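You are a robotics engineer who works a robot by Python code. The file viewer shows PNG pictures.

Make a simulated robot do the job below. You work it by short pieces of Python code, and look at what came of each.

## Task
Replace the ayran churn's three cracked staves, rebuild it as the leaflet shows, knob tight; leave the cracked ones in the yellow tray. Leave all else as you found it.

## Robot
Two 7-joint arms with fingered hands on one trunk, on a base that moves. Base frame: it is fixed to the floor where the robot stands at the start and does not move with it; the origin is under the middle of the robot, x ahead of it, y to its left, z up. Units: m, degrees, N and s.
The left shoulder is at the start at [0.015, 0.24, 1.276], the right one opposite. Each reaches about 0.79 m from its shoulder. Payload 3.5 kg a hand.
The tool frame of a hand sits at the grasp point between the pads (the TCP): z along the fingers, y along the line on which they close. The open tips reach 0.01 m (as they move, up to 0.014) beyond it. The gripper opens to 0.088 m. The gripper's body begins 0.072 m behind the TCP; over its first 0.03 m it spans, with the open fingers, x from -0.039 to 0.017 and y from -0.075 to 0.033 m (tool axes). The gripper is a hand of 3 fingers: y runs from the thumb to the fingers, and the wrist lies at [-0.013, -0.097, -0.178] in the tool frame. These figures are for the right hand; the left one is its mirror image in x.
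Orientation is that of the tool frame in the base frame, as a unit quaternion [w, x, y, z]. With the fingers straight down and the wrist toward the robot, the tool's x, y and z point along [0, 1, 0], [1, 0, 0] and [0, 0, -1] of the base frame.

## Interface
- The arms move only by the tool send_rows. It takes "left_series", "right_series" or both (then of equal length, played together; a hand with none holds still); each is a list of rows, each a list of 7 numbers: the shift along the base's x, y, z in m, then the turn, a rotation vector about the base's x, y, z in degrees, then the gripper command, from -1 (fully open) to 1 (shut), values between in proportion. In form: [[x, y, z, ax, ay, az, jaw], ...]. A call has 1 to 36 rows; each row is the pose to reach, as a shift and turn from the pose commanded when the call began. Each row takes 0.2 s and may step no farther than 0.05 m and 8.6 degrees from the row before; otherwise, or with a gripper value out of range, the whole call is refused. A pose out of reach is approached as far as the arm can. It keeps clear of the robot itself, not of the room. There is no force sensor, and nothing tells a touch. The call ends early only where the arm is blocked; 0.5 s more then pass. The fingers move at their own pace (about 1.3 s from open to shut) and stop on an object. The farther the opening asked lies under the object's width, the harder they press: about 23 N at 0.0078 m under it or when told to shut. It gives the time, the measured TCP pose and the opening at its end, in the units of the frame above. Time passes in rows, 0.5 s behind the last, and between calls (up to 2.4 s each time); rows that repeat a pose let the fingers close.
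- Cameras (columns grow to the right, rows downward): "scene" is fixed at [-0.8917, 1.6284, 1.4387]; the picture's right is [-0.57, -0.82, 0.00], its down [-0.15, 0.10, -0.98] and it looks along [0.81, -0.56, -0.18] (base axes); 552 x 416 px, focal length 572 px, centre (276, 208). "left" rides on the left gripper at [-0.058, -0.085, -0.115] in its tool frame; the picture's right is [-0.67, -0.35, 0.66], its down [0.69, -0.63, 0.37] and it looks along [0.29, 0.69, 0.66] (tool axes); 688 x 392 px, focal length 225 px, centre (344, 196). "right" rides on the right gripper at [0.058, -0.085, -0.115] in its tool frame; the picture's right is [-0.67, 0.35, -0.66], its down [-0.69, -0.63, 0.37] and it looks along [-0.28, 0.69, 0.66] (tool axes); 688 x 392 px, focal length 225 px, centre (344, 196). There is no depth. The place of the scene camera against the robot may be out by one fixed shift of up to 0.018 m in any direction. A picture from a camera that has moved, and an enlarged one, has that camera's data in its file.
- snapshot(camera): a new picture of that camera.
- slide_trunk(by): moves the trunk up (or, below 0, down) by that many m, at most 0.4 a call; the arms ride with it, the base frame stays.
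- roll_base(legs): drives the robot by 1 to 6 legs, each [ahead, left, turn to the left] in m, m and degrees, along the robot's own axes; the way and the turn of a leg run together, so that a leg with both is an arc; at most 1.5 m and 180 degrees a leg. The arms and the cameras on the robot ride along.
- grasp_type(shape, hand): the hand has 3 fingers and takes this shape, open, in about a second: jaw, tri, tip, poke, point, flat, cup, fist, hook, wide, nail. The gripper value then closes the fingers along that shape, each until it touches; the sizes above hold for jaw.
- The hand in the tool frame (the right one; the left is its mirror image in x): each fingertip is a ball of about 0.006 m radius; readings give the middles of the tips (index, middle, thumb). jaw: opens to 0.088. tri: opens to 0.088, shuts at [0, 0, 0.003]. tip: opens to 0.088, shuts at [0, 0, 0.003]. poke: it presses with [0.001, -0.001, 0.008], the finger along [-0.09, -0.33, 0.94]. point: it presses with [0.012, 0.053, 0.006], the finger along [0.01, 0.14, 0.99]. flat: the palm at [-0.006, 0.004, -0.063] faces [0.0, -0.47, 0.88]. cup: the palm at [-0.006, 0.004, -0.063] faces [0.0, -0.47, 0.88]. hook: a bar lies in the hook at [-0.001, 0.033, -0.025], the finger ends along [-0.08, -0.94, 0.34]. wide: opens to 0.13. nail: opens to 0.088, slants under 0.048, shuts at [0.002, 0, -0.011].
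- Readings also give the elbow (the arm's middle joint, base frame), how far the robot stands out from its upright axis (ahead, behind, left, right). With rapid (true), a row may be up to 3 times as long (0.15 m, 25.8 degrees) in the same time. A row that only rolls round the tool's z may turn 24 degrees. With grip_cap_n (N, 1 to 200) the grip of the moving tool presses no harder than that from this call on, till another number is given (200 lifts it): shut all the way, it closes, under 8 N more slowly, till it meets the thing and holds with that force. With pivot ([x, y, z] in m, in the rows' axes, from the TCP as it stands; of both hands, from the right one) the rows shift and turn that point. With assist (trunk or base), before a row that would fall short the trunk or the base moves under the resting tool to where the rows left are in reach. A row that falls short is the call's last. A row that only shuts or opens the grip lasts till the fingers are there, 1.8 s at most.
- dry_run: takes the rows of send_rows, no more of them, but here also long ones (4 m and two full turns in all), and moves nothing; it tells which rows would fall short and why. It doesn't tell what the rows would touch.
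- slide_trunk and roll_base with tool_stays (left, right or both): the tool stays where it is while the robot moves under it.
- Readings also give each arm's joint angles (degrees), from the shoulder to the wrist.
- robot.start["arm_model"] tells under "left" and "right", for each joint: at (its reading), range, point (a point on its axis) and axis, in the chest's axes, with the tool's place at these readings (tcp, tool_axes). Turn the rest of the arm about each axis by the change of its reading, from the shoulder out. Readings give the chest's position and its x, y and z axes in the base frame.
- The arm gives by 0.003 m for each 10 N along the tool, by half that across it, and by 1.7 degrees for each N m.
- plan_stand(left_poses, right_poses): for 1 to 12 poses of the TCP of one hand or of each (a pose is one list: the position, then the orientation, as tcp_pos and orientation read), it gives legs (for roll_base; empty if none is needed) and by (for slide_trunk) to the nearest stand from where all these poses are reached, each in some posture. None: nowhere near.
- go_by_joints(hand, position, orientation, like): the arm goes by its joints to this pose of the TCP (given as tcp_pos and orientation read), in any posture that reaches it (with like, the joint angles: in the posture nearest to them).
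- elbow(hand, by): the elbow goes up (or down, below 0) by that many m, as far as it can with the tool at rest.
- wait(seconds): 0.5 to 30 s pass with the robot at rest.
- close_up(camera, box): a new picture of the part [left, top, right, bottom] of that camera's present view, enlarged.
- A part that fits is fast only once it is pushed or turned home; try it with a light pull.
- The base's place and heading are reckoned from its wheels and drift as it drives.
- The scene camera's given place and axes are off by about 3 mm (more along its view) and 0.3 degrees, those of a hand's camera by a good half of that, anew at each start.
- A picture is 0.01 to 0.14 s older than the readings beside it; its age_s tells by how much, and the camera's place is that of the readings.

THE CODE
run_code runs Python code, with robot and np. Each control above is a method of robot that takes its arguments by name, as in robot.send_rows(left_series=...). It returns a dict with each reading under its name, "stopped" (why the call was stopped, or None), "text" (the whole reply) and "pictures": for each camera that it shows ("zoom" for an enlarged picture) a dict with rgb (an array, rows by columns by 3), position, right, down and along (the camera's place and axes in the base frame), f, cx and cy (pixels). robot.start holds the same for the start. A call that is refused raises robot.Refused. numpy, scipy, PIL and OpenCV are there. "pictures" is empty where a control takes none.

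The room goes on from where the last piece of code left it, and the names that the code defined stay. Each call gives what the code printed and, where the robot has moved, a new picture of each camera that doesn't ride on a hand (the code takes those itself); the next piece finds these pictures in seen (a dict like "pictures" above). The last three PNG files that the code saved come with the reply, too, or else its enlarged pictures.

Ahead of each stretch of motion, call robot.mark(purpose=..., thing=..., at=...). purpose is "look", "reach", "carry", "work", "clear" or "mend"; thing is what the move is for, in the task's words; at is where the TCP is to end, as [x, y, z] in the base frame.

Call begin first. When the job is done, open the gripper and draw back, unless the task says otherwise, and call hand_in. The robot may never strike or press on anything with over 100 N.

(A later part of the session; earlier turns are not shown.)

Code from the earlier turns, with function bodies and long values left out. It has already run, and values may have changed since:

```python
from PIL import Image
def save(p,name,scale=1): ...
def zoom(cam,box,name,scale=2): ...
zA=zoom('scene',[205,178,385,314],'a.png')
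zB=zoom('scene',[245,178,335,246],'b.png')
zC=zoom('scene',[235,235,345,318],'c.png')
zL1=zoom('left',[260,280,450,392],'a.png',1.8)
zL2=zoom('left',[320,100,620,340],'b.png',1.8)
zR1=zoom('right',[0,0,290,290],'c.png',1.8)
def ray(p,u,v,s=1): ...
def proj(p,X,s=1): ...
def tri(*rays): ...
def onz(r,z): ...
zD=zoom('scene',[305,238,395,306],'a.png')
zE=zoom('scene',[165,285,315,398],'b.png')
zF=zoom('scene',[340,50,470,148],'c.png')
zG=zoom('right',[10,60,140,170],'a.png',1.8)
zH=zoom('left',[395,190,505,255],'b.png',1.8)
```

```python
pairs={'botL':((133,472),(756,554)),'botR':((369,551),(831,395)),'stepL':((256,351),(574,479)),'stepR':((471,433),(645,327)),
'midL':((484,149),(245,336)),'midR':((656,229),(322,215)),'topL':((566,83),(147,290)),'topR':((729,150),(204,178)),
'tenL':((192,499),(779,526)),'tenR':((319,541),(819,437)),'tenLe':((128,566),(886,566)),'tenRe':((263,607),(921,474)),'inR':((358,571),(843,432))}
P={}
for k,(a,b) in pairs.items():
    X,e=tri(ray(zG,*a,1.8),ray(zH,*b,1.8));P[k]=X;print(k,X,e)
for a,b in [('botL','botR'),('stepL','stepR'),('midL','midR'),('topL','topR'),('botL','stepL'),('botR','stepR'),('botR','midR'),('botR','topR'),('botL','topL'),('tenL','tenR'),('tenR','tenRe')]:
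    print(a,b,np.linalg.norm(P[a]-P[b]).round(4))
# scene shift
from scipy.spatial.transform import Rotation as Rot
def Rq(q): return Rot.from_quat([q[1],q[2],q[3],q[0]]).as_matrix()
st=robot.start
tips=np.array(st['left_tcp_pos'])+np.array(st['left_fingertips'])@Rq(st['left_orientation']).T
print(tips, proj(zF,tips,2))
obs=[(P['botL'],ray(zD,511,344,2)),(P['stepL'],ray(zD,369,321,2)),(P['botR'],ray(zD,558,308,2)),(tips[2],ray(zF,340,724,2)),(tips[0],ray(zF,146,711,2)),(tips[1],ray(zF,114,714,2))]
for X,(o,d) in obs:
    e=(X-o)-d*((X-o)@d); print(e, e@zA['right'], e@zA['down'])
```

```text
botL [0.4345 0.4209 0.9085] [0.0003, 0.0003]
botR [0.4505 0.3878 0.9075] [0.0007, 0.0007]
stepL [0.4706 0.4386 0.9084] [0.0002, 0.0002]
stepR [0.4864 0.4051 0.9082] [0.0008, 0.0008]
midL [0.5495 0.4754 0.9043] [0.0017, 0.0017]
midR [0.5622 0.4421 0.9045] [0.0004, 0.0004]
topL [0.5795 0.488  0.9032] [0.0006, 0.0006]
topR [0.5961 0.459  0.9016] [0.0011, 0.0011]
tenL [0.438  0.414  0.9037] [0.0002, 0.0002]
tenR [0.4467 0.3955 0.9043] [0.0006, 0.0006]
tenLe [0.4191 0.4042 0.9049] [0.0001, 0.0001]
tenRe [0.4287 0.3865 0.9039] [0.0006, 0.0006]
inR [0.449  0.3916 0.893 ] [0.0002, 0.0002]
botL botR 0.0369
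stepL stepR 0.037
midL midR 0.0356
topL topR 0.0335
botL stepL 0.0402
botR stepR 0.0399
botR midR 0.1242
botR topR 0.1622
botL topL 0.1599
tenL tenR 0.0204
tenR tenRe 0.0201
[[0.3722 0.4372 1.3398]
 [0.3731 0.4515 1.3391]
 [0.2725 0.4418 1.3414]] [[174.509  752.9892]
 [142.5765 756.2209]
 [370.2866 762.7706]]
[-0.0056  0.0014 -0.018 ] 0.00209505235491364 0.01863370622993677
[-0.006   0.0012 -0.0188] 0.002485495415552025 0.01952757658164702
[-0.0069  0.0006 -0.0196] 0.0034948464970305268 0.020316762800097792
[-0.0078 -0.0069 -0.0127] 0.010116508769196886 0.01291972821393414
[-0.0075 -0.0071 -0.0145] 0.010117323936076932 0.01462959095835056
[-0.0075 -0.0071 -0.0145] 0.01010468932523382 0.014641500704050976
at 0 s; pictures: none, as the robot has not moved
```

```python
SH=np.array([-0.007,-0.002,-0.018])
def sh(p):
    q=dict(p); q['position']=np.array(p['position'])+SH; return q
X,e=tri(ray(zL1,124,540,1.8),ray(sh(zB),524,77,2)); print('knob top',X,e)
X2,e=tri(ray(zL1,372,504,1.8),ray(sh(zB),523,422,2)); print('cup rim',X2,e)
C=(X[:2]+X2[:2])/2
def ring(p,uL,uR,vfront,s=2,C=None):
    # radius from silhouette, height from front edge
    p=sh(p); o=p['position']; 
    def lat(u,v):
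        _,d=ray(p,u,v,s); dh=d[:2]/np.linalg.norm(d[:2]); return np.cross(np.r_[dh,0],np.r_[C-o[:2],0])[2]
    a,b=lat(uL[0],uL[1]),lat(uR[0],uR[1]); r=abs(a-b)/2
    out=[]
    for v in vfront:
        _,d=ray(p,(uL[0]+uR[0])/2,v,s); D=np.linalg.norm(C-o[:2])-r
        out.append(o[2]+d[2]*D/np.linalg.norm(d[:2]))
    return round(r,4),round((a+b)/2,4),np.round(out,4)
print('knob head',ring(zB,(443,140),(605,140),[118,172],C=C))
print('knob top',ring(zB,(474,77),(573,77),[85],C=C))
print('knob neck',ring(zB,(465,220),(581,220),[196,254],C=C))
print('rod',ring(zB,(491,330),(555,330),[256],C=C))
print('cup rim',ring(zB,(402,422),(644,422),[445],C=C))
print('cup bot',ring(zB,(426,515),(619,515),[535],C=C))
print('boss',ring(zB,(425,560),(620,560),[535,615],C=C))
print('lid',ring(zB,(212,610),(833,610),[664,710],C=C))
print('stave top',ring(zB,(226,690),(819,690),[710],C=C))
print('copper',ring(zB,(210,760),(835,760),[797],C=C))
print('copper',ring(zC,(273,50),(782,50),[78,146],C=C))
print('mid',ring(zC,(273,200),(779,200),[166],C=C))
print('black',ring(zC,(260,360),(792,360),[403,469],C=C))
print('low',ring(zC,(263,460),(789,460),[612],C=C))
print('base',ring(zC,(204,560),(847,560),[633,728],C=C))
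print('foot',ring(zC,(170,630),(880,630),[741,779],C=C))
```

```text
knob top [0.347  0.7185 1.2098] [0.0016, 0.0016]
cup rim [0.3465 0.7188 1.1315] [0.0012, 0.0012]
knob head (np.float64(0.018), np.float64(0.0009), array([1.202, 1.19 ]))
knob top (np.float64(0.011), np.float64(0.0008), array([1.2083]))
knob neck (np.float64(0.0129), np.float64(0.0008), array([1.1839, 1.1709]))
rod (np.float64(0.0072), np.float64(0.0009), array([1.1695]))
cup rim (np.float64(0.0271), np.float64(0.0009), array([1.1305]))
cup bot (np.float64(0.0217), np.float64(0.0009), array([1.1092]))
boss (np.float64(0.0219), np.float64(0.0009), array([1.1092, 1.0911]))
lid (np.float64(0.0699), np.float64(0.0009), array([1.0907, 1.0805]))
stave top (np.float64(0.0669), np.float64(0.001), array([1.0798]))
copper (np.float64(0.0706), np.float64(0.001), array([1.0614]))
copper (np.float64(0.0702), np.float64(0.001), array([1.0623, 1.0439]))
mid (np.float64(0.0701), np.float64(0.0007), array([1.0384]))
black (np.float64(0.0741), np.float64(0.0009), array([0.9745, 0.9563]))
low (np.float64(0.0735), np.float64(0.001), array([0.9163]))
base (np.float64(0.09), np.float64(0.0009), array([0.9162, 0.8898]))
foot (np.float64(0.0996), np.float64(0.0008), array([0.8897, 0.8791]))
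at 0 s; pictures: none, as the robot has not moved
```

```python
import cv2
pL0=robot.snapshot(camera='left')['pictures']['left']; pR0=robot.snapshot(camera='right')['pictures']['right']
zS=zoom('scene',[70,170,430,416],'c.png')
a=np.array([0.977,0.2987])-np.array([0.4906,0.0633]); print(np.degrees(np.arctan2(a[1],a[0])))
a=np.array([0.8483,0.4253])-np.array([0.7383,0.3739]); print(np.degrees(np.arctan2(a[1],a[0])))
b=onz(ray(zL2,671,686,1.8),0.8835)-onz(ray(zL2,972,43,1.8),0.8835); print(np.degrees(np.arctan2(b[1],b[0]))-90)
TH=np.radians(25.8); U=np.array([np.cos(TH),np.sin(TH),0]); V=np.array([-np.sin(TH),np.cos(TH),0]); Z=np.array([0,0,1.])
def uv(X): X=np.array(X,float); return np.array([X@U,X@V,X[2]])
def W(u,v,z): return u*U+v*V+z*Z
def topview(p,z,u0=0.38,u1=1.12,v0=-0.28,v1=1.02,res=0.001):
    us=np.arange(u1,u0,-res); vs=np.arange(v1,v0,-res)
    X=us[:,None,None]*U+vs[None,:,None]*V+z*Z
    q=proj(p,X).astype(np.float32)
    return cv2.remap(p['rgb'],q[...,0]-0.5,q[...,1]-0.5,cv2.INTER_LINEAR)
def grid(im,u1=1.12,v1=1.02,res=0.001):
    im=im.copy()
    for u in np.arange(0.4,1.11,0.1):
        y=int((u1-u)/res); cv2.line(im,(0,y),(im.shape[1],y),(255,0,0),1); cv2.putText(im,'%.1f'%u,(2,y-2),0,0.5,(255,255,0),1)
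    for v in np.arange(-0.2,1.01,0.1):
        x=int((v1-v)/res); cv2.line(im,(x,0),(x,im.shape[0]),(255,0,0),1); cv2.putText(im,'%.1f'%v,(x+2,14),0,0.5,(255,255,0),1)
    return im
Image.fromarray(grid(topview(pL0,0.885))).save('a.png')
Image.fromarray(grid(topview(sh(zS),0.880))).save('b.png')
print('churn',uv([*C,0]))
for n,q in dict(a=(88,266),b=(362,113),c=(1005,230),d=(778,413)).items(): print('tray',n,uv(onz(ray(sh(zE),*q,2),0.915)))
print('tray foot',uv(onz(ray(sh(zE),778,512,2),0.8795)),'table corner',uv(onz(ray(sh(zE),815,602,2),0.8795)))
```

```text
25.825302381358078
25.04540167532604
25.449724285212824
churn [0.6249 0.4961 0.    ]
tray a [0.7347 0.8454 0.915 ]
tray b [0.743  0.6816 0.915 ]
tray c [0.4906 0.672  0.915 ]
tray d [0.4821 0.8378 0.915 ]
tray foot [0.4869 0.8297 0.8795] table corner [0.448  0.8764 0.8795]
at 0 s; pictures: c.png, a.png, b.png
```

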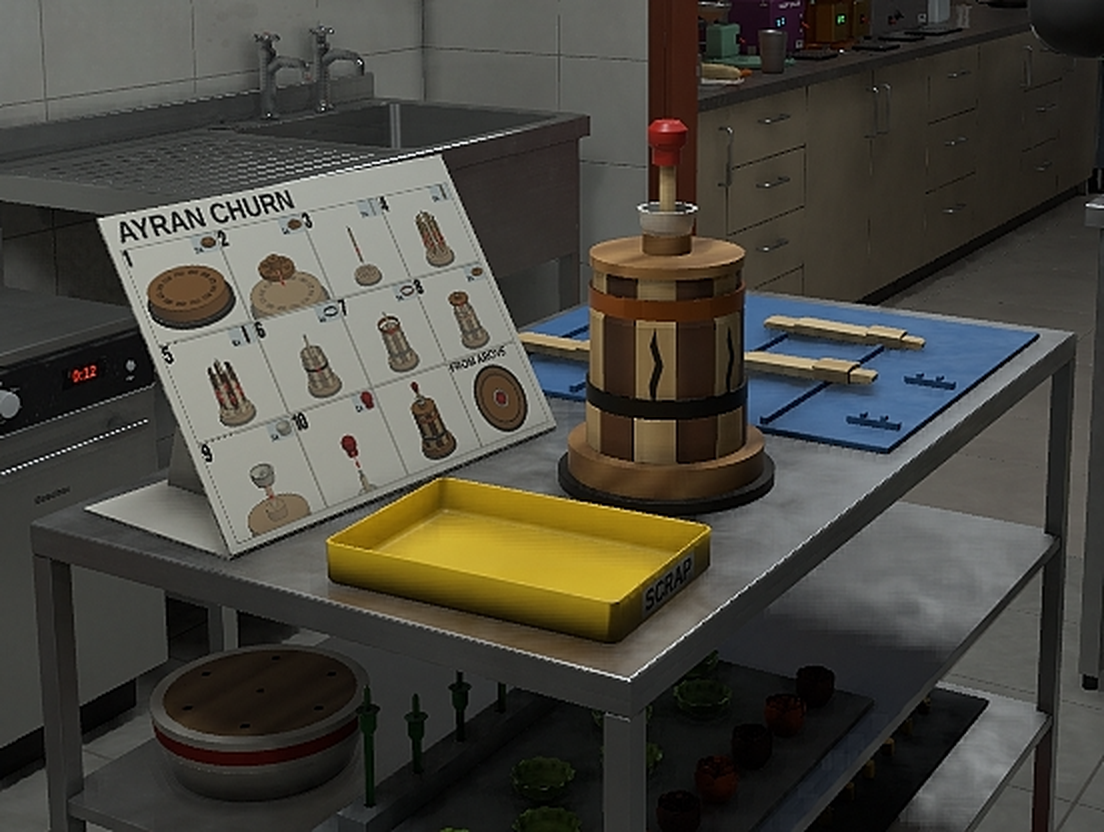

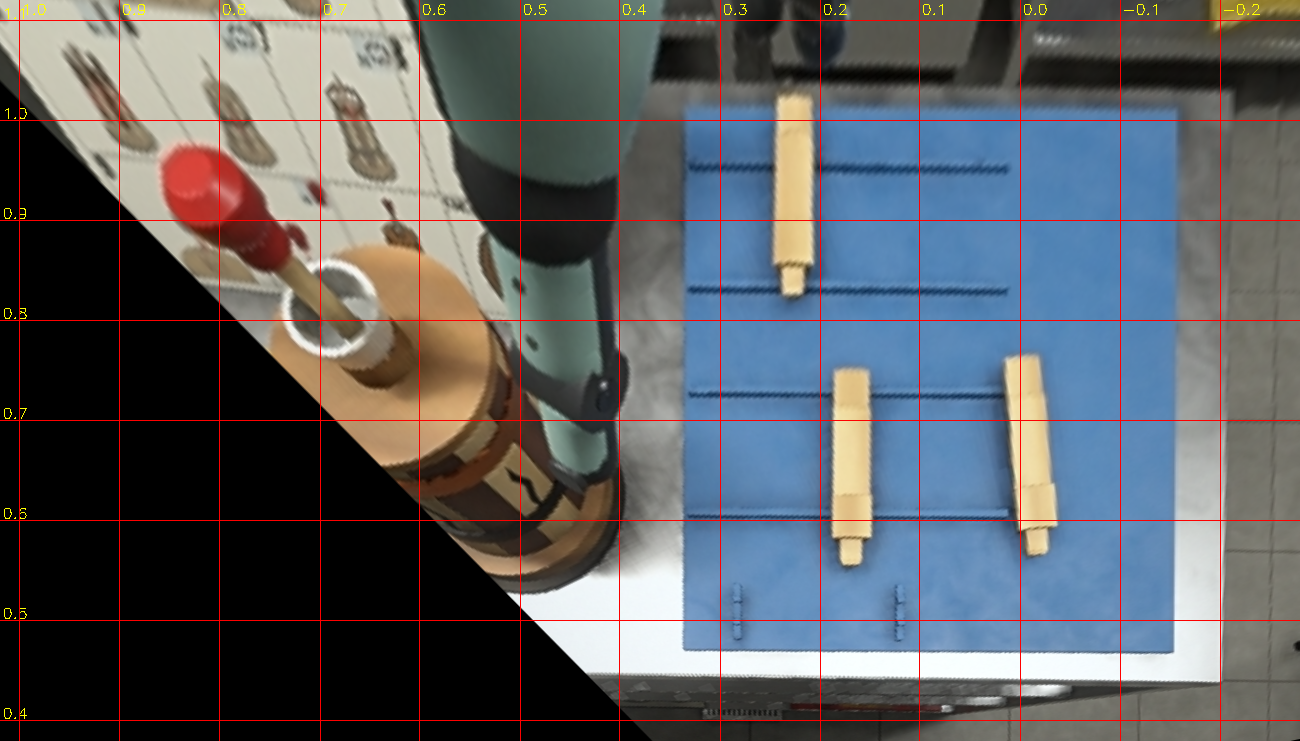

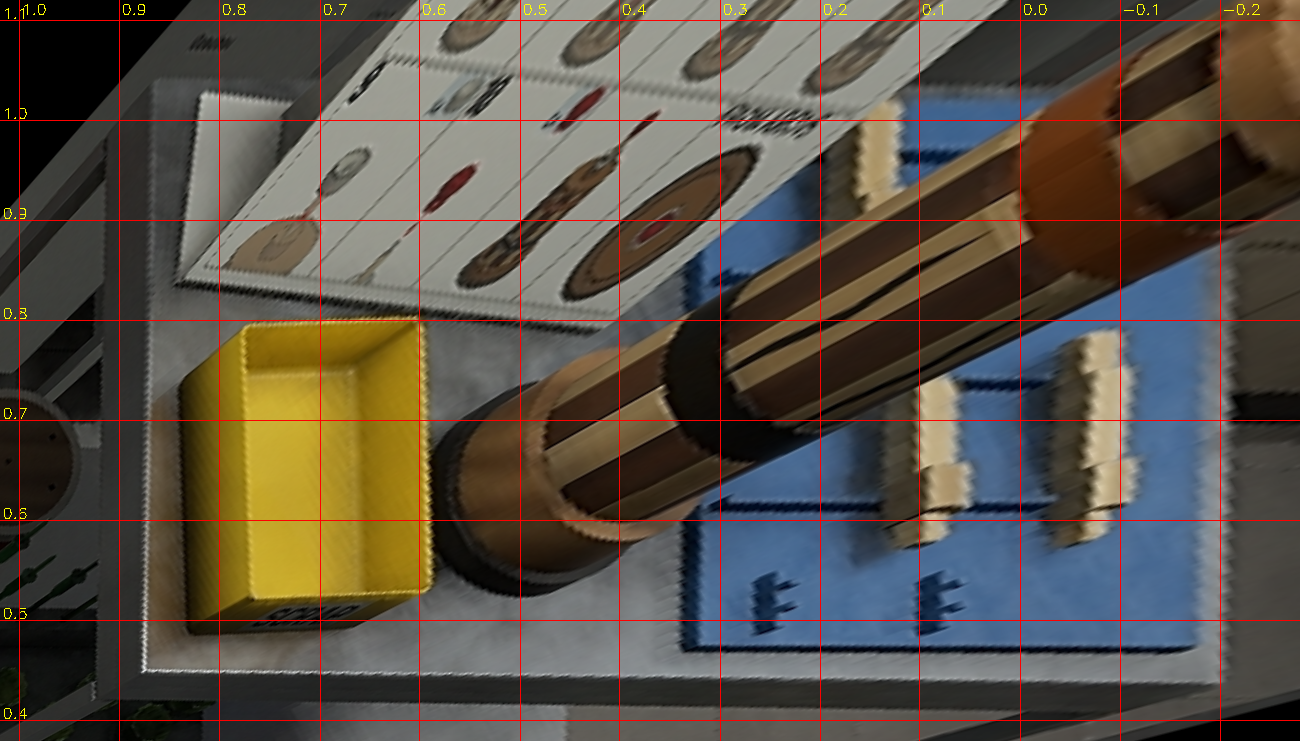

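```python
from scipy.optimize import least_squares
AM=robot.start['arm_model']
def fk_chest(h,q):
    m=AM[h]; R=np.eye(3); t=np.zeros(3); pts=[]
    for i in range(7):
        a=np.array(m['axis'][i]); a/=np.linalg.norm(a); p=np.array(m['point'][i])
        pts.append(R@p+t)
        Ri=Rot.from_rotvec(a*np.radians(q[i]-m['at'][i])).as_matrix()
        t=R@(p-Ri@p)+t; R=R@Ri
    return R@np.array(m['tcp'])+t, R@np.array(m['tool_axes']).T, np.array(pts)
def fk(h,q,cp,cR):
    p,R,pts=fk_chest(h,q); return cp+cR@p, cR@R, cp+pts@cR.T
cp0=np.array(st['chest position']); cR0=np.array(st['chest axes']).T
for h in('left','right'):
    p,R,pts=fk(h,st[h+'_joint angles'],cp0,cR0); print(p,st[h+'_tcp_pos']); print((pts-p)@R)
    print([np.linalg.norm(pts[i+1]-pts[i]).round(3) for i in range(6)])
def q_of(R):
    x=Rot.from_matrix(R).as_quat(); return [float(x[3]),float(x[0]),float(x[1]),float(x[2])]
def frame(y,z):
    z=np.array(z,float);z/=np.linalg.norm(z); y=np.array(y,float); y=y-z*(y@z); y/=np.linalg.norm(y); return np.c_[np.cross(y,z),y,z]
def pose(p,R): return [float(x) for x in p]+q_of(R)
s45=np.sqrt(.5)
r=robot.plan_stand(right_poses=[pose(W(0.91,0.228,0.9),frame(V,-Z))]); print(r['text'])
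r=robot.plan_stand(right_poses=[pose(W(0.91,0.228,0.9),frame(V,-Z+U))]); print(r['text'])
r=robot.plan_stand(right_poses=[pose(W(0.91,0.228,0.9),frame(V,-Z+0.6*U)),pose(W(0.625,0.42,0.965),frame(U,-Z+0.7*V))],left_poses=[pose(W(0.625,0.496,1.196),frame(U,-Z)),pose(W(0.625,0.576,0.965),frame(U,-Z-0.7*V))]); print(r['text'])
for q in [(929,447),(942,455),(962,420),(1031,388),(958,480),(975,505),(1031,565)]:
    print([onz(ray(pL0,*q,1.5),z)[:2] for z in (0.05,0.2,0.3)])
```

```text
[0.3205 0.4402 1.3437] [0.323, 0.442, 1.3419]
[[-0.2674 -0.3024  0.0681]
 [-0.2002 -0.3062  0.0677]
 [-0.1104 -0.3091  0.0571]
 [ 0.097  -0.2956  0.0118]
 [ 0.088  -0.228  -0.0556]
 [ 0.0127 -0.0969 -0.1778]
 [ 0.0126 -0.0637 -0.1338]]
[np.float64(0.067), np.float64(0.09), np.float64(0.213), np.float64(0.096), np.float64(0.194), np.float64(0.055)]
[0.3947 0.0764 1.2886] [0.3983, 0.0794, 1.2868]
[[-0.2489 -0.377   0.0138]
 [-0.3065 -0.361  -0.0172]
 [-0.3119 -0.2932 -0.0767]
 [-0.2959 -0.1304 -0.2128]
 [-0.2035 -0.1046 -0.2141]
 [-0.0127 -0.0969 -0.1778]
 [-0.0127 -0.0638 -0.1339]]
[np.float64(0.067), np.float64(0.09), np.float64(0.213), np.float64(0.096), np.float64(0.194), np.float64(0.055)]
legs: [[1.125, 0.825, 0.0]]
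by: 0.0
legs: [[0.0, 0.375, 0.0], [0.0, 0.0, 30.0]]
by: -0.3
legs: [[0.0, 0.375, 0.0], [0.0, 0.0, 30.0]]
by: -0.2
[array([0.2237, 0.1932]), array([0.2254, 0.2137]), array([0.2265, 0.2274])]
[array([0.2   , 0.1891]), array([0.2042, 0.21  ]), array([0.2071, 0.224 ])]
[array([0.2377, 0.0955]), array([0.2379, 0.1264]), array([0.2381, 0.1471])]
[array([ 0.2284, -0.0492]), array([ 0.2296, -0.0028]), array([0.2304, 0.0281])]
[array([0.1497, 0.2113]), array([0.1593, 0.2299]), array([0.1657, 0.2423])]
[array([0.102 , 0.2307]), array([0.1167, 0.2472]), array([0.1265, 0.2582])]
[array([-0.0081,  0.2523]), array([0.0184, 0.2665]), array([0.036, 0.276])]
at 0 s; pictures: scene
```

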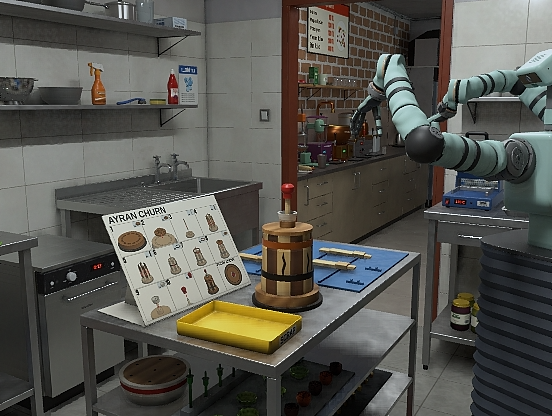

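```python
def ik(h,p,R,cp,cR,q0,w=0.02):
    rg=np.array(AM[h]['range']); q0=np.clip(np.array(q0,float),rg[:,0]+2.1,rg[:,1]-2.1)
    def f(q):
        pp,RR,_=fk(h,q,cp,cR)
        return np.r_[(pp-p)*100,Rot.from_matrix(RR@R.T).as_rotvec()*20,(q-q0)*w/57]
    s=least_squares(f,q0,bounds=(rg[:,0]+2,rg[:,1]-2),max_nfev=60)
    e=f(s.x); return s.x,np.linalg.norm(e[:3])/100,np.degrees(np.linalg.norm(e[3:6])/20)
def Rz(d): return Rot.from_euler('z',d,degrees=True).as_matrix()
def az(d): return np.cos(np.radians(d))*U+np.sin(np.radians(d))*V
def tilt(yaz,t):
    # closing line y at table azimuth yaz; tool z leans t deg from straight down toward the left of y (t<0: toward the right)
    return frame(az(yaz),-Z*np.cos(np.radians(t))+az(yaz+90)*np.sin(np.radians(t)))
cRs=Rz(25.7)@cR0; cps=W(0.145,0.33,0)+Rz(25.7)@np.array([-0.0186,0.007,1.2746])
Cc=W(0.625,0.496,0)
def test(h,name,p,R,q0=None):
    q0=st[h+'_joint angles'] if q0 is None else q0
    q,e,a=ik(h,p,R,cps,cRs,q0); pts=fk(h,q,cps,cRs)[2]
    print(name,np.round(q),round(e,4),round(a,1),'elbow',uv(pts[3]).round(2)); return q
q=None
for y in range(0,-200,-30): q=test('left','knob %d'%y,Cc+1.197*Z,tilt(y,0),q)
q=None
for y in range(0,200,30): q=test('left','knob %d'%y,Cc+1.197*Z,tilt(y,0),q)
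test('right','rod',Cc+1.15*Z,tilt(0,85));test('right','rod',Cc+1.15*Z,tilt(-25,85))
test('right','lid',Cc+1.10*Z,tilt(0,38));test('right','lidpark',W(0.51,-0.09,0.91),tilt(0,38))
for n,c in (('black',Cc+0.965*Z),('over',Cc+1.22*Z),('p1',W(0.526,0.275,0.893)),('p2',W(0.522,0.08,0.893))):
    test('right',n,c-0.078*V,tilt(0,38)); test('left',n,c+0.078*V,tilt(0,-38))
for a in (111,171,231):
    for t in (-40,0,40): test('left','stave %d %d'%(a,t),Cc+0.0625*az(a)+1.065*Z,tilt(a+180,t))
test('left','tray a',W(0.535,0.76,0.91),tilt(-90,50));test('left','tray b',W(0.535,0.76,0.91),tilt(90,-50))
test('right','S1',W(0.65,0.168,0.9),tilt(90,0));test('right','S2',W(0.66,-0.01,0.9),tilt(90,0));test('right','S3',W(0.9,0.228,0.9),tilt(90,-30));
```

```text
knob 0 [-64. 145.  78. 112.  97. -66.  91.] 0.0161 3.9 elbow [0.34 0.76 1.43]
knob -30 [-64. 145.  75. 104. 112. -49.  42.] 0.0036 0.8 elbow [0.34 0.76 1.43]
knob -60 [-64. 145.  71.  96. 147. -47. -16.] 0.01 2.3 elbow [0.34 0.76 1.42]
knob -90 [-64. 145.  71.  94. 162. -58. -47.] 0.0281 9.4 elbow [0.34 0.76 1.42]
knob -120 [-64. 145.  73.  96. 162. -69. -65.] 0.0471 19.9 elbow [0.34 0.76 1.42]
knob -150 [-64. 145.  75.  97. 162. -82. -86.] 0.0658 27.2 elbow [0.34 0.76 1.43]
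knob -180 [ -64.  145.   76.   98.  162.  -96. -108.] 0.0836 29.9 elbow [0.34 0.76 1.43]
knob 0 [-64. 145.  78. 112.  97. -66.  91.] 0.0161 3.9 elbow [0.34 0.76 1.43]
knob 30 [-64. 145.  80. 114. 101. -84. 125.] 0.0383 10.1 elbow [0.34 0.76 1.43]
knob 60 [-64. 145.  81. 114. 113. -98. 153.] 0.0617 17.2 elbow [0.34 0.76 1.43]
knob 90 [ -64.  145.   80.  107.  128. -103.  170.] 0.0772 25.9 elbow [0.34 0.76 1.43]
knob 120 [-54. 145.  63.  99. 146. -93. 170.] 0.0882 39.1 elbow [0.33 0.75 1.45]
knob 150 [-47. 145.  46.  98. 162. -77. 170.] 0.0935 51.6 elbow [0.32 0.75 1.46]
knob 180 [-46. 145.  35. 106. 162. -50. 170.] 0.1002 64.9 elbow [0.31 0.75 1.46]
rod [ 44.  12. -45.  97.  25. -33. 118.] 0.0 0.0 elbow [0.39 0.08 1.07]
rod [ 48.   9. -58. 101.  -6. -68. 170.] 0.0 0.0 elbow [0.4  0.1  1.08]
lid [ 90.  23. -84.  93.  57. -60. 139.] 0.0 0.0 elbow [0.49 0.1  1.29]
lidpark [  60.   89. -118.   91.   36.   37.   72.] 0.0 0.0 elbow [ 0.28 -0.19  1.29]
black [ 70.  29. -87.  94.  34. -50. 137.] 0.0 0.0 elbow [0.46 0.03 1.19]
black [ 15.  50. -19. 101.  81. -54.  47.] 0.0 0.0 elbow [0.26 0.8  1.09]
over [ 99.  42. -78. 106.  77. -62. 129.] 0.0 0.0 elbow [0.47 0.02 1.37]
over [-48. 131.  45. 105. 147. -25.  31.] 0.0 0.0 elbow [0.28 0.8  1.43]
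p1 [ 29.  62. -68. 116.  15. -33. 116.] 0.0 0.0 elbow [ 0.29 -0.15  1.14]
p1 [  7.  21. -37. 112.  31. -60.  75.] 0.0 0.0 elbow [0.22 0.66 0.99]
p2 [ 38.  85. -87. 102.  50.  14.  65.] 0.0 0.0 elbow [ 0.26 -0.19  1.25]
p2 [-64. 145.  48. 140. 162.  25. -10.] 0.3317 13.6 elbow [0.34 0.76 1.41]
stave 111 -40 [  47.   36.  -11.   66.  149. -140.   26.] 0.0 0.0 elbow [0.4  0.71 1.13]
stave 111 0 [ 37.  53. -21. 103. 114. -95.  -2.] 0.0 0.0 elbow [0.35 0.79 1.15]
stave 111 40 [ -63.  145.   40.  123.  162.   28. -112.] 0.0034 2.1 elbow [0.34 0.77 1.41]
stave 171 -40 [ 22.  64. -24. 123.  86. -55.  66.] 0.0 0.0 elbow [0.27 0.83 1.16]
stave 171 0 [-64. 145.  56. 127.  63. -46. 105.] 0.0205 3.4 elbow [0.34 0.76 1.42]
stave 171 40 [-64. 145.  61. 134.  68. -77.  98.] 0.0702 17.8 elbow [0.34 0.76 1.42]
stave 231 -40 [-64. 145.  59. 128.  64. -55. 170.] 0.0685 18.5 elbow [0.34 0.76 1.42]
stave 231 0 [-64. 145.  66. 127.  91. -73. 153.] 0.0961 22.0 elbow [0.34 0.76 1.42]
stave 231 40 [-64. 145.  70. 123. 113. -90. 135.] 0.1428 39.1 elbow [0.34 0.76 1.42]
tray a [  -1.   20.   36.   94.  108. -104. -103.] 0.0 0.0 elbow [0.17 0.69 1.  ]
tray b [-15.  18.   1. 116.  -8. -72. 139.] 0.0 0.0 elbow [0.1  0.67 0.99]
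S1 [ 57.  43. -66.  66. 129. -67. -55.] 0.0 0.0 elbow [ 0.42 -0.05  1.17]
S2 [ 51.  47. -50.  41. 139. -93. -73.] 0.0 0.0 elbow [ 0.4  -0.07  1.16]
S3 [ 73.  13. -99.  11. -25.  37.  46.] 0.0626 10.8 elbow [0.46 0.12 1.18]
at 0 s; pictures: none, as the robot has not moved
```

```python
MD={h:dict(ax=np.array(AM[h]['axis'])/np.linalg.norm(AM[h]['axis'],axis=1)[:,None],pt=np.array(AM[h]['point']),at=np.array(AM[h]['at']),rg=np.array(AM[h]['range']),tcp=np.array(AM[h]['tcp']),R=Rot.from_matrix(np.array(AM[h]['tool_axes']).T).as_matrix()) for h in AM}
def skew(a): return np.array([[0,-a[2],a[1]],[a[2],0,-a[0]],[-a[1],a[0],0]])
for h in MD: MD[h]['K']=np.array([skew(a) for a in MD[h]['ax']])
def fkb(h,Q):
    m=MD[h]; n=len(Q); R=np.tile(np.eye(3),(n,1,1)); t=np.zeros((n,3)); P=[];A=[]
    for i in range(7):
        P.append(R@m['pt'][i]+t); A.append(R@m['ax'][i]); th=np.radians(Q[:,i]-m['at'][i])[:,None,None]; K=m['K'][i]
        Ri=np.eye(3)+np.sin(th)*K+(1-np.cos(th))*(K@K)
        t=np.einsum('nij,nj->ni',R,m['pt'][i]-Ri@m['pt'][i])+t; R=R@Ri
    return R@m['tcp']+t,R@m['R'],np.stack(P,1),np.stack(A,1)
def ikb(h,p,R,cp,cR,Q=None,n=150,it=60,center=0.0):
    m=MD[h]; rg=m['rg']; pl=cR.T@(p-cp); Rl=cR.T@R
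    if Q is None: Q=np.random.RandomState(0).uniform(rg[:,0],rg[:,1],(n,7))
    Q=np.array(Q,float).reshape(-1,7).copy()
    for k in range(it):
        pp,RR,P,A=fkb(h,Q)
        e=np.c_[pl-pp,0.2*Rot.from_matrix(Rl@RR.transpose(0,2,1)).as_rotvec()]
        J=np.concatenate([np.cross(A,pp[:,None]-P),0.2*A],2).transpose(0,2,1)
        Jp=J.transpose(0,2,1)@np.linalg.inv(J@J.transpose(0,2,1)+(1e-3 if k<it-15 else 1e-5)*np.eye(6))
        dq=np.einsum('nij,nj->ni',Jp,e)
        if center and k<it-8:
            x=(Q-rg.mean(1))/(rg[:,1]-rg[:,0])*2; g=-center*x**5
            dq+=g-np.einsum('nij,nj->ni',Jp@J,g)
        dq=np.degrees(dq); dq*=np.minimum(1,25/np.maximum(1e-9,abs(dq).max(1)))[:,None]
        Q=np.clip(Q+dq,rg[:,0],rg[:,1])
    pp,RR,P,A=fkb(h,Q); err=np.linalg.norm(np.c_[pl-pp,0.2*Rot.from_matrix(Rl@RR.transpose(0,2,1)).as_rotvec()],axis=1)
    mg=np.minimum(Q-rg[:,0],rg[:,1]-Q).min(1)
    return Q,err,mg,cp+P[:,3]@cR.T
def test(h,name,p,R,cp=None,cR=None):
    cp=cps if cp is None else cp; cR=cRs if cR is None else cR
    Q,err,mg,el=ikb(h,p,R,cp,cR,center=0.3); ok=err<0.001; s=name+': '
    for sg in(-1,1):
        k=ok&(np.sign(Q[:,5])==sg)
        if k.any():
            i=np.argmax(np.where(k,mg,-1)); s+=f"{np.round(Q[i]).astype(int)} m{mg[i]:.0f} el{uv(el[i]).round(2)} | "
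    print(h[0],s,'' if ok.any() else 'NONE %.3f'%err.min())
for y in range(-180,180,30): test('left','knob %d'%y,Cc+1.197*Z,tilt(y,0))
for y in range(-180,180,30): test('right','knob %d'%y,Cc+1.197*Z,tilt(y,0))
test('left','p2',W(0.522,0.158,0.893),tilt(0,-38))
for a in (111,171,231):
    for t in (-40,0,40): test('left','stave %d %d'%(a,t),Cc+0.0625*az(a)+1.065*Z,tilt(a+180,t))
for a in (111,171,231):
    for t in (0,): test('right','stave %d %d'%(a,t),Cc+0.0625*az(a)+1.065*Z,tilt(a+180,t))
```

```text
l knob -180: [ 115   34 -122   54 -150 -142  -97] m14 el[0.46 0.6  1.42] | [ 113   36 -115   54  -88  145  -27] m19 el[0.46 0.6  1.41] |  
l knob -150: [ 116   41 -125   60 -152 -121  -87] m12 el[0.45 0.63 1.43] | [ 109   45 -108   60  -69  125   16] m39 el[0.46 0.65 1.4 ] |  
l knob -120: [ 123   49 -133   73 -155  -92  -81] m9 el[0.42 0.66 1.46] | [ 98  57 -86  73 -69 103  62] m61 el[0.44 0.72 1.37] |  
l knob -90: [  68   53  -35   88  140 -108   -7] m24 el[0.43 0.75 1.25] | [ 79  62 -56  88 -88  91 106] m56 el[0.42 0.76 1.31] |  
l knob -60: [  58   48  -20  102  118 -111   28] m42 el[0.42 0.74 1.21] | [ 111   73 -104  103  -67   49  146] m26 el[0.37 0.77 1.42] |  
l knob -30: [ 65  60 -37 112 103 -97  60] m32 el[0.4  0.78 1.26] | [ 111   74  -99  113 -104   54 -158] m14 el[0.37 0.77 1.42] |  
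l knob 0: [ 88  66 -67 117  98 -97 102] m27 el[0.41 0.77 1.35] | [ 125   66 -114  117 -119   64 -117] m27 el[0.37 0.73 1.47] |  
l knob 30: [ 116   59 -100  112  108  -98  137] m32 el[0.41 0.71 1.45] | [ 124   57 -110  112 -124   89  -98] m32 el[0.4  0.69 1.47] |  
l knob 60: [ 130   45 -120  101  129  -99  159] m13 el[0.41 0.63 1.5 ] | [ 123   48 -109  101 -122  110  -86] m38 el[0.42 0.65 1.47] |  
l knob 90: [ 114   42  -99   87  154 -140 -157] m10 el[0.45 0.63 1.43] | [ 125   38 -117   87 -109  119  -75] m30 el[0.43 0.6  1.47] |  
l knob 120: [ 123   33 -121   71 -101  133  -66] m26 el[0.44 0.58 1.45] |  
l knob 150: [ 120  -17  127   59  -65 -156 -165] m6 el[0.42 0.39 1.36] | [ 119   31 -123   59  -95  144  -54] m20 el[0.46 0.57 1.43] |  
r knob -180:  NONE 0.083
r knob -150:  NONE 0.164
r knob -120:  NONE 0.122
r knob -90:  NONE 0.063
r knob -60:  NONE 0.033
r knob -30: [ 119   -4  -87   47  121 -114  140] m19 el[0.42 0.27 1.38] | [ 128   -4 -104   47 -108  102 -110] m19 el[0.4  0.28 1.41] |  
r knob 0: [113   9 -81  68 103 -97 115] m32 el[0.45 0.21 1.38] | [ 126    9 -101   68 -108   78 -116] m32 el[0.42 0.22 1.44] |  
r knob 30: [109  17 -79  75  99 -76  79] m40 el[0.47 0.16 1.38] | [ 123   17 -100   75  -99   57 -136] m36 el[0.44 0.18 1.44] |  
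r knob 60: [107  20 -79  71 113 -62  32] m43 el[0.47 0.14 1.37] | [ 138   11 -131   71   -8   32  146] m16 el[0.4  0.22 1.48] |  
r knob 90: [101  14 -68  55 134 -77 -10] m30 el[0.48 0.16 1.34] | [112  16 -91  55 -58  64 123] m39 el[0.47 0.17 1.39] |  
r knob 120:  NONE 0.007
r knob 150:  NONE 0.042
l p2: [ 29   1 -60  88  13 -65 108] m24 el[0.32 0.54 1.01] | [  29    1  -60   88  157   65 -107] m7 el[0.32 0.54 1.01] |  
l stave 111 -40: [  97   54 -130   66 -148  -88  -44] m16 el[0.44 0.72 1.35] | [ 72  59 -80  67 -60  94 105] m65 el[0.42 0.76 1.27] |  
l stave 111 0: [ 38  54 -21 103 114 -95  -2] m41 el[0.35 0.79 1.15] | [  45   65  -37  103 -107   78  127] m41 el[0.35 0.81 1.21] |  
l stave 111 40: [ 17  33  -6 128  68 -94 -19] m16 el[0.28 0.73 1.04] | [ 23 -13  22 129 151 130  44] m10 el[0.29 0.51 1.01] |  
l stave 171 -40: [ 15  35  -2 122  89 -91  64] m22 el[0.26 0.74 1.04] | [  47   82  -60  124 -116   29 -123] m20 el[0.3  0.85 1.26] |  
l stave 171 0: [  26   20  -11  130   75 -143   80] m14 el[0.33 0.66 1.03] | [ 24  -6   2 130 113 152 110] m12 el[0.31 0.53 1.01] |  
l stave 171 40: [ 103   43 -110  126   90 -116  127] m18 el[0.47 0.65 1.37] | [ 125   30 -133  125 -145   86 -102] m14 el[0.44 0.56 1.46] |  
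l stave 231 -40: [  13   -6  -21  130   10 -116  113] m14 el[0.25 0.53 0.99] | [  17    5  -25  131  114  124 -138] m13 el[0.27 0.58 0.99] |  
l stave 231 0: [ 121   32 -123  110  111  -84  171] m1 el[0.45 0.57 1.44] | [ 116   35 -117  110 -125   92  -62] m30 el[0.46 0.6  1.42] |  
l stave 231 40: [ 113   14 -124   74  151 -121  145] m13 el[0.47 0.49 1.38] | [ 114   13 -125   74 -110  120 -118] m22 el[0.47 0.49 1.38] |  
r stave 111 0:  NONE 0.114
r stave 171 0: [ 105    0  -90   76   97 -100  142] m23 el[0.46 0.23 1.32] | [ 120   -2 -106   76 -118   80  -88] m21 el[0.43 0.26 1.38] |  
r stave 231 0: [ 98  26 -92  94  81 -50  65] m49 el[0.48 0.1  1.33] | [ 109   24 -105   94 -117   37 -132] m40 el[0.48 0.12 1.38] |
at 0 s; pictures: none, as the robot has not moved
```

```python
def marg(h,p,R,cp,cR):
    Q,err,mg,el=ikb(h,p,R,cp,cR,n=60,it=45,center=0.3); ok=err<0.001; o=[]
    for sg in(-1,1):
        k=ok&(np.sign(Q[:,5])==sg); o.append('%3d'%(mg[k].max() if k.any() else -1))
    return '/'.join(o)
import time;t0=time.time()
for (u0,v0,hd,dz) in [(0.145,0.33,0,0),(0.145,0.33,0,0.1),(0.10,0.33,0,0),(0.10,0.33,0,0.1),(0.145,0.27,0,0.1),(0.145,0.40,0,0.1),(0.11,0.30,12,0.05),(0.10,0.27,20,0.05)]:
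    cR=Rz(25.7+hd)@cR0; cp=W(u0,v0,0)+Rz(25.7+hd)@np.array([-0.0186,0.007,1.2746+dz])
    print((u0,v0,hd,dz))
    print('  ins',[marg('left',Cc+0.0625*az(a)+z*Z,tilt(a+180,0),cp,cR) for a in (111,171,231) for z in (1.065,1.12)])
    print('  ext',[marg('left',Cc+0.0625*az(a)+1.07*Z,tilt(a+180,t),cp,cR) for a in (111,171,231) for t in (-35,35)])
    print('  hoopL',[marg('left',c+0.078*V,tilt(0,-38),cp,cR) for c in (Cc+0.965*Z,Cc+1.22*Z,W(0.526,0.275,0.893),W(0.522,0.08,0.893))],'R',[marg('right',c-0.078*V,tilt(0,38),cp,cR) for c in (Cc+0.965*Z,Cc+1.22*Z,W(0.526,0.275,0.893),W(0.522,0.08,0.893))])
print(time.time()-t0)
```

```text
(0.145, 0.33, 0, 0)
  ins [' 41/ 40', ' 40/ 39', ' 14/ 12', ' 11/ 11', '  0/ 31', '  6/ 33']
  ext [' 16/ 61', ' 17/ 15', ' 19/ 18', ' 16/ 16', ' 14/ 14', ' 16/ 24']
  hoopL [' 42/ 41', ' 32/ 30', ' 32/ 10', ' 26/  6'] R [' 46/ -1', ' 39/ 35', ' 29/ 23', ' 43/ 42']
(0.145, 0.33, 0, 0.1)
  ins [' 47/ 46', ' 43/ 42', ' 20/ 18', ' 16/ 16', '  6/ 25', '  0/ 28']
  ext [' 30/ 60', ' 25/ 10', ' 28/ 27', ' 26/ 19', ' 23/ 23', ' 21/ 23']
  hoopL [' 56/ 56', ' 31/ 30', ' 51/ 19', ' 21/  8'] R [' 40/ -1', ' 38/ 13', ' 47/ 34', ' 60/ 62']
(0.1, 0.33, 0, 0)
  ins [' 52/ 51', ' 44/ 51', ' 23/ 19', ' 21/ 21', '  7/ 31', ' 11/ 33']
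  ext [' 19/ 51', ' 27/ 20', ' 29/ 28', ' 25/ 18', ' 23/ 23', ' 19/ 22']
  hoopL [' 53/ 42', ' 43/ 25', ' 39/  8', ' 27/  0'] R [' 46/  1', ' 49/ 43', ' 37/ 23', ' 51/ 49']
(0.1, 0.33, 0, 0.1)
  ins [' 59/ 54', ' 55/ 51', ' 30/ 16', ' 26/ 17', '  9/ 26', '  4/ 29']
  ext [' 35/ 35', ' 35/ 12', ' 38/ 36', ' 34/ 18', ' 29/ 32', ' 28/ 22']
  hoopL [' 62/ 55', ' 42/ 29', ' 52/ 17', ' 19/  1'] R [' 38/  0', ' 48/ 23', ' 56/ 34', ' 59/ 70']
(0.145, 0.27, 0, 0.1)
  ins [' 51/ 51', ' 47/ 46', ' 20/ 13', ' 16/ 15', ' 11/ 23', '  4/ 27']
  ext [' 25/ 52', ' 28/ 21', ' 32/ 30', ' 21/ 21', ' 19/ 19', ' 22/ 22']
  hoopL [' 60/ 61', ' 37/ 19', ' 48/ 26', ' 31/  8'] R [' 29/ -1', ' 41/ 16', ' 48/ 25', ' 55/ 54']
(0.145, 0.4, 0, 0.1)
  ins [' 45/ 38', ' 41/ 35', ' 24/ 14', ' 19/ 13', '  1/ 27', '  2/ 30']
  ext [' 38/ 62', ' 25/  8', ' 27/ 15', ' 32/ 16', ' 30/ 31', ' 20/ 20']
  hoopL [' 52/ 35', ' 27/ 25', ' 42/ 12', '  7/  5'] R [' 51/  7', ' 31/ 14', ' 50/ 49', ' 55/ 67']
(0.11, 0.3, 12, 0.05)
  ins [' 55/ 63', ' 52/ 61', ' 35/ 18', ' 32/ 29', ' 12/ 30', ' 15/ 33']
  ext [' -1/ -1', ' 41/ 26', ' 44/ 26', ' 35/ 16', ' 31/ 29', ' 24/ 21']
  hoopL [' 60/ 42', ' 55/ 18', ' 53/ 16', ' 20/ -1'] R [' 48/ -1', ' 38/ 21', ' 35/ 27', ' 48/ 47']
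(0.1, 0.27, 20, 0.05)
  ins [' 48/ 51', ' 48/ 54', ' 46/ 30', ' 43/ 39', ' 23/ 31', ' 24/ 34']
  ext [' -1/ -1', ' 54/ 43', ' 57/ 23', ' 44/ 17', ' 35/ 21', ' 11/  9']
  hoopL [' 44/ 40', ' 58/ 19', ' 48/ 24', ' 17/ -1'] R [' 50/ -1', ' 36/ 19', ' 33/ 28', ' 42/ 42']
10.144532918930054
at 0 s; pictures: none, as the robot has not moved
```

```python
pS0=st['pictures']['scene']
leg=onz(ray(sh(pS0),426,368),0); print('side table leg',leg, np.linalg.norm(leg[:2]))
def show(r):
    print({k:r[k] for k in ('time','stopped','left_tcp_pos','left_width','left_joint angles','right_tcp_pos','right_width','right_joint angles') if k in r})
if np.linalg.norm(leg[:2])>0.6:
    robot.mark(purpose='reach',thing='churn',at=[float(x) for x in W(0.12+0.323,0.33+0.442,1.342)])
    r=robot.roll_base(legs=[[0,0.18,25.6],[0.08,0.158,0]]); print(r['text']); last=r
```

```text
side table leg [ 1.0333 -0.7277  0.    ] 1.2637926669921327
time: 3.3
left_tcp_pos: [0.0673, 0.8952, 1.3403]
left_orientation: [0.001, 0.534, 0.845, -0.002]
left_width: 0.0876
left_shape: jaw
left_fingertips: [[-0.0047, 0.0492, 0.0021], [0.0096, 0.0501, 0.0028], [-0.0003, -0.0505, 0.0005]]
left_joint angles: [-11.1, 96.7, 57.8, 109.2, 138.5, -117.4, 62.2]
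left_elbow: [-0.2401, 0.8494, 1.3317]
right_tcp_pos: [0.2899, 0.5976, 1.2861]
right_orientation: [0.001, 0.534, 0.845, -0.003]
right_width: 0.0877
right_shape: jaw
right_fingertips: [[0.0045, 0.0487, 0.0017], [-0.0085, 0.0503, 0.0029], [0.0004, -0.0497, 0.0007]]
right_joint angles: [130.9, 32.0, -86.8, 98.4, 121.9, -96.0, 123.5]
right_elbow: [0.2968, 0.2672, 1.5018]
trunk travel left (down, up): [-0.35, 0.105]
robot x, y, heading: [-0.0354, 0.3563, 25.2]
stands out: [0.464, 0.25, 0.607, 0.296]
chest position: [-0.0533, 0.3499, 1.2755]
chest axes: [[0.9027, 0.429, -0.0331], [-0.4293, 0.9031, -0.0038], [0.0283, 0.0177, 0.9994]]
at 3 s; pictures: scene
```

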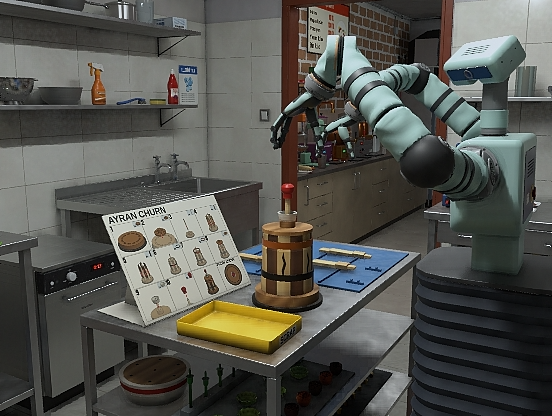

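```python
print(uv([-0.0354,0.3563,0]))
pL=robot.snapshot(camera='left')['pictures']['left']; pR=robot.snapshot(camera='right')['pictures']['right']
save(pL,'a.png',1.8); save(pR,'b.png',1.8)
print(proj(pL,[Cc+1.21*Z,Cc+0.88*Z]),proj(pR,[Cc+1.21*Z,Cc+0.88*Z]))
```

```text
[0.1232 0.3362 0.    ]
[[518.4053  14.0982]
 [538.8491 148.1836]] [[272.644  135.0181]
 [201.5081 220.8486]]
at 3 s; pictures: a.png, b.png
```

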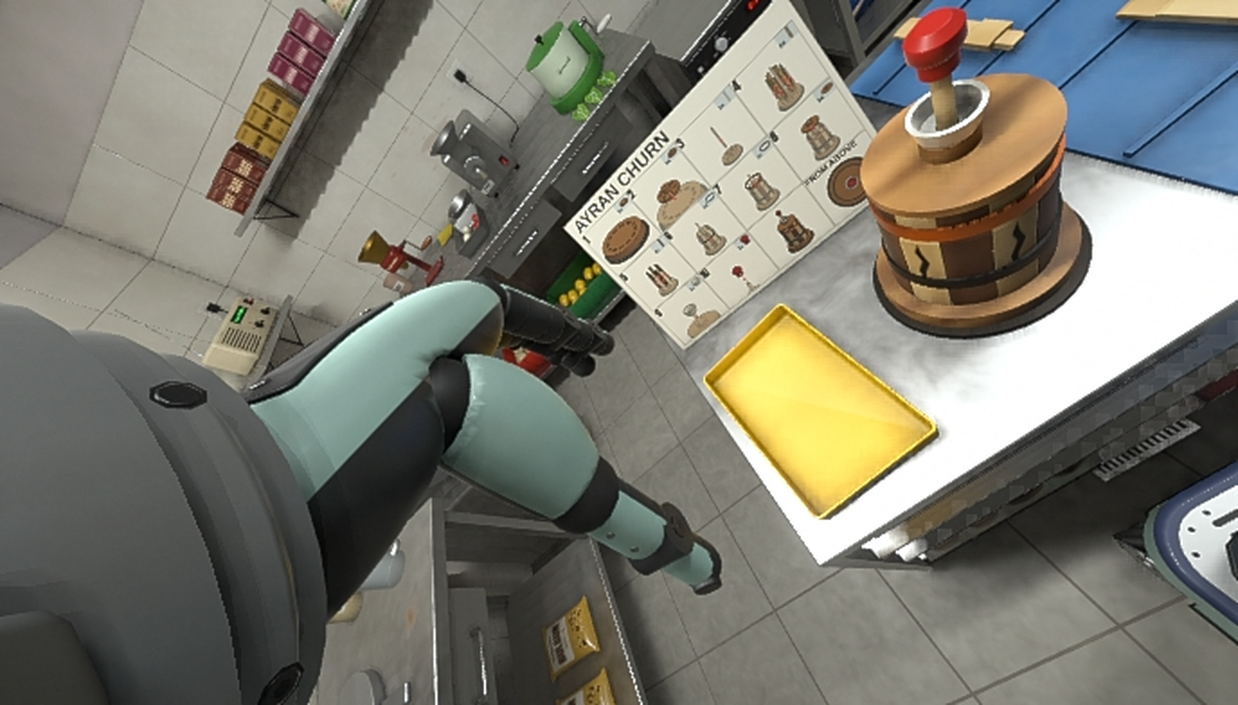

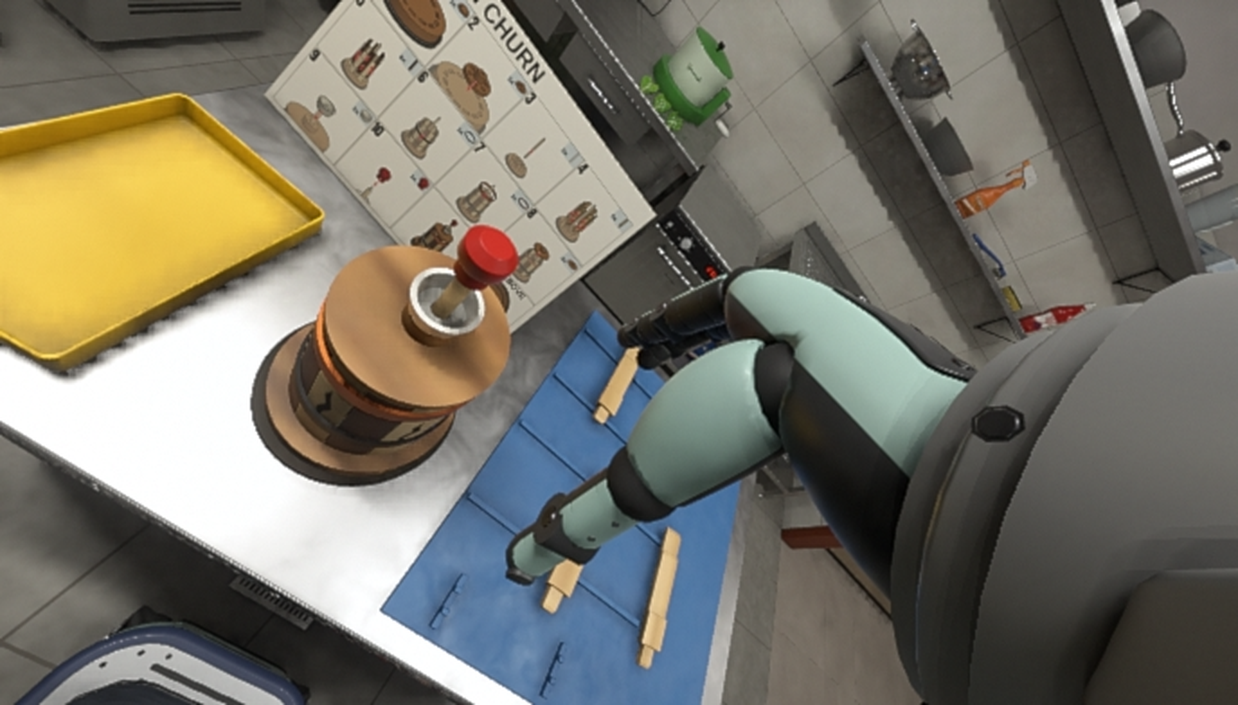

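```python
z1=zoom('left',[470,0,620,195],'a.png',1.8)
z2=zoom('right',[130,115,300,275],'b.png',1.8)
z3=zoom('right',[215,120,300,200],'c.png',1.8)
```

```text
at 3 s; pictures: a.png, b.png, c.png
```

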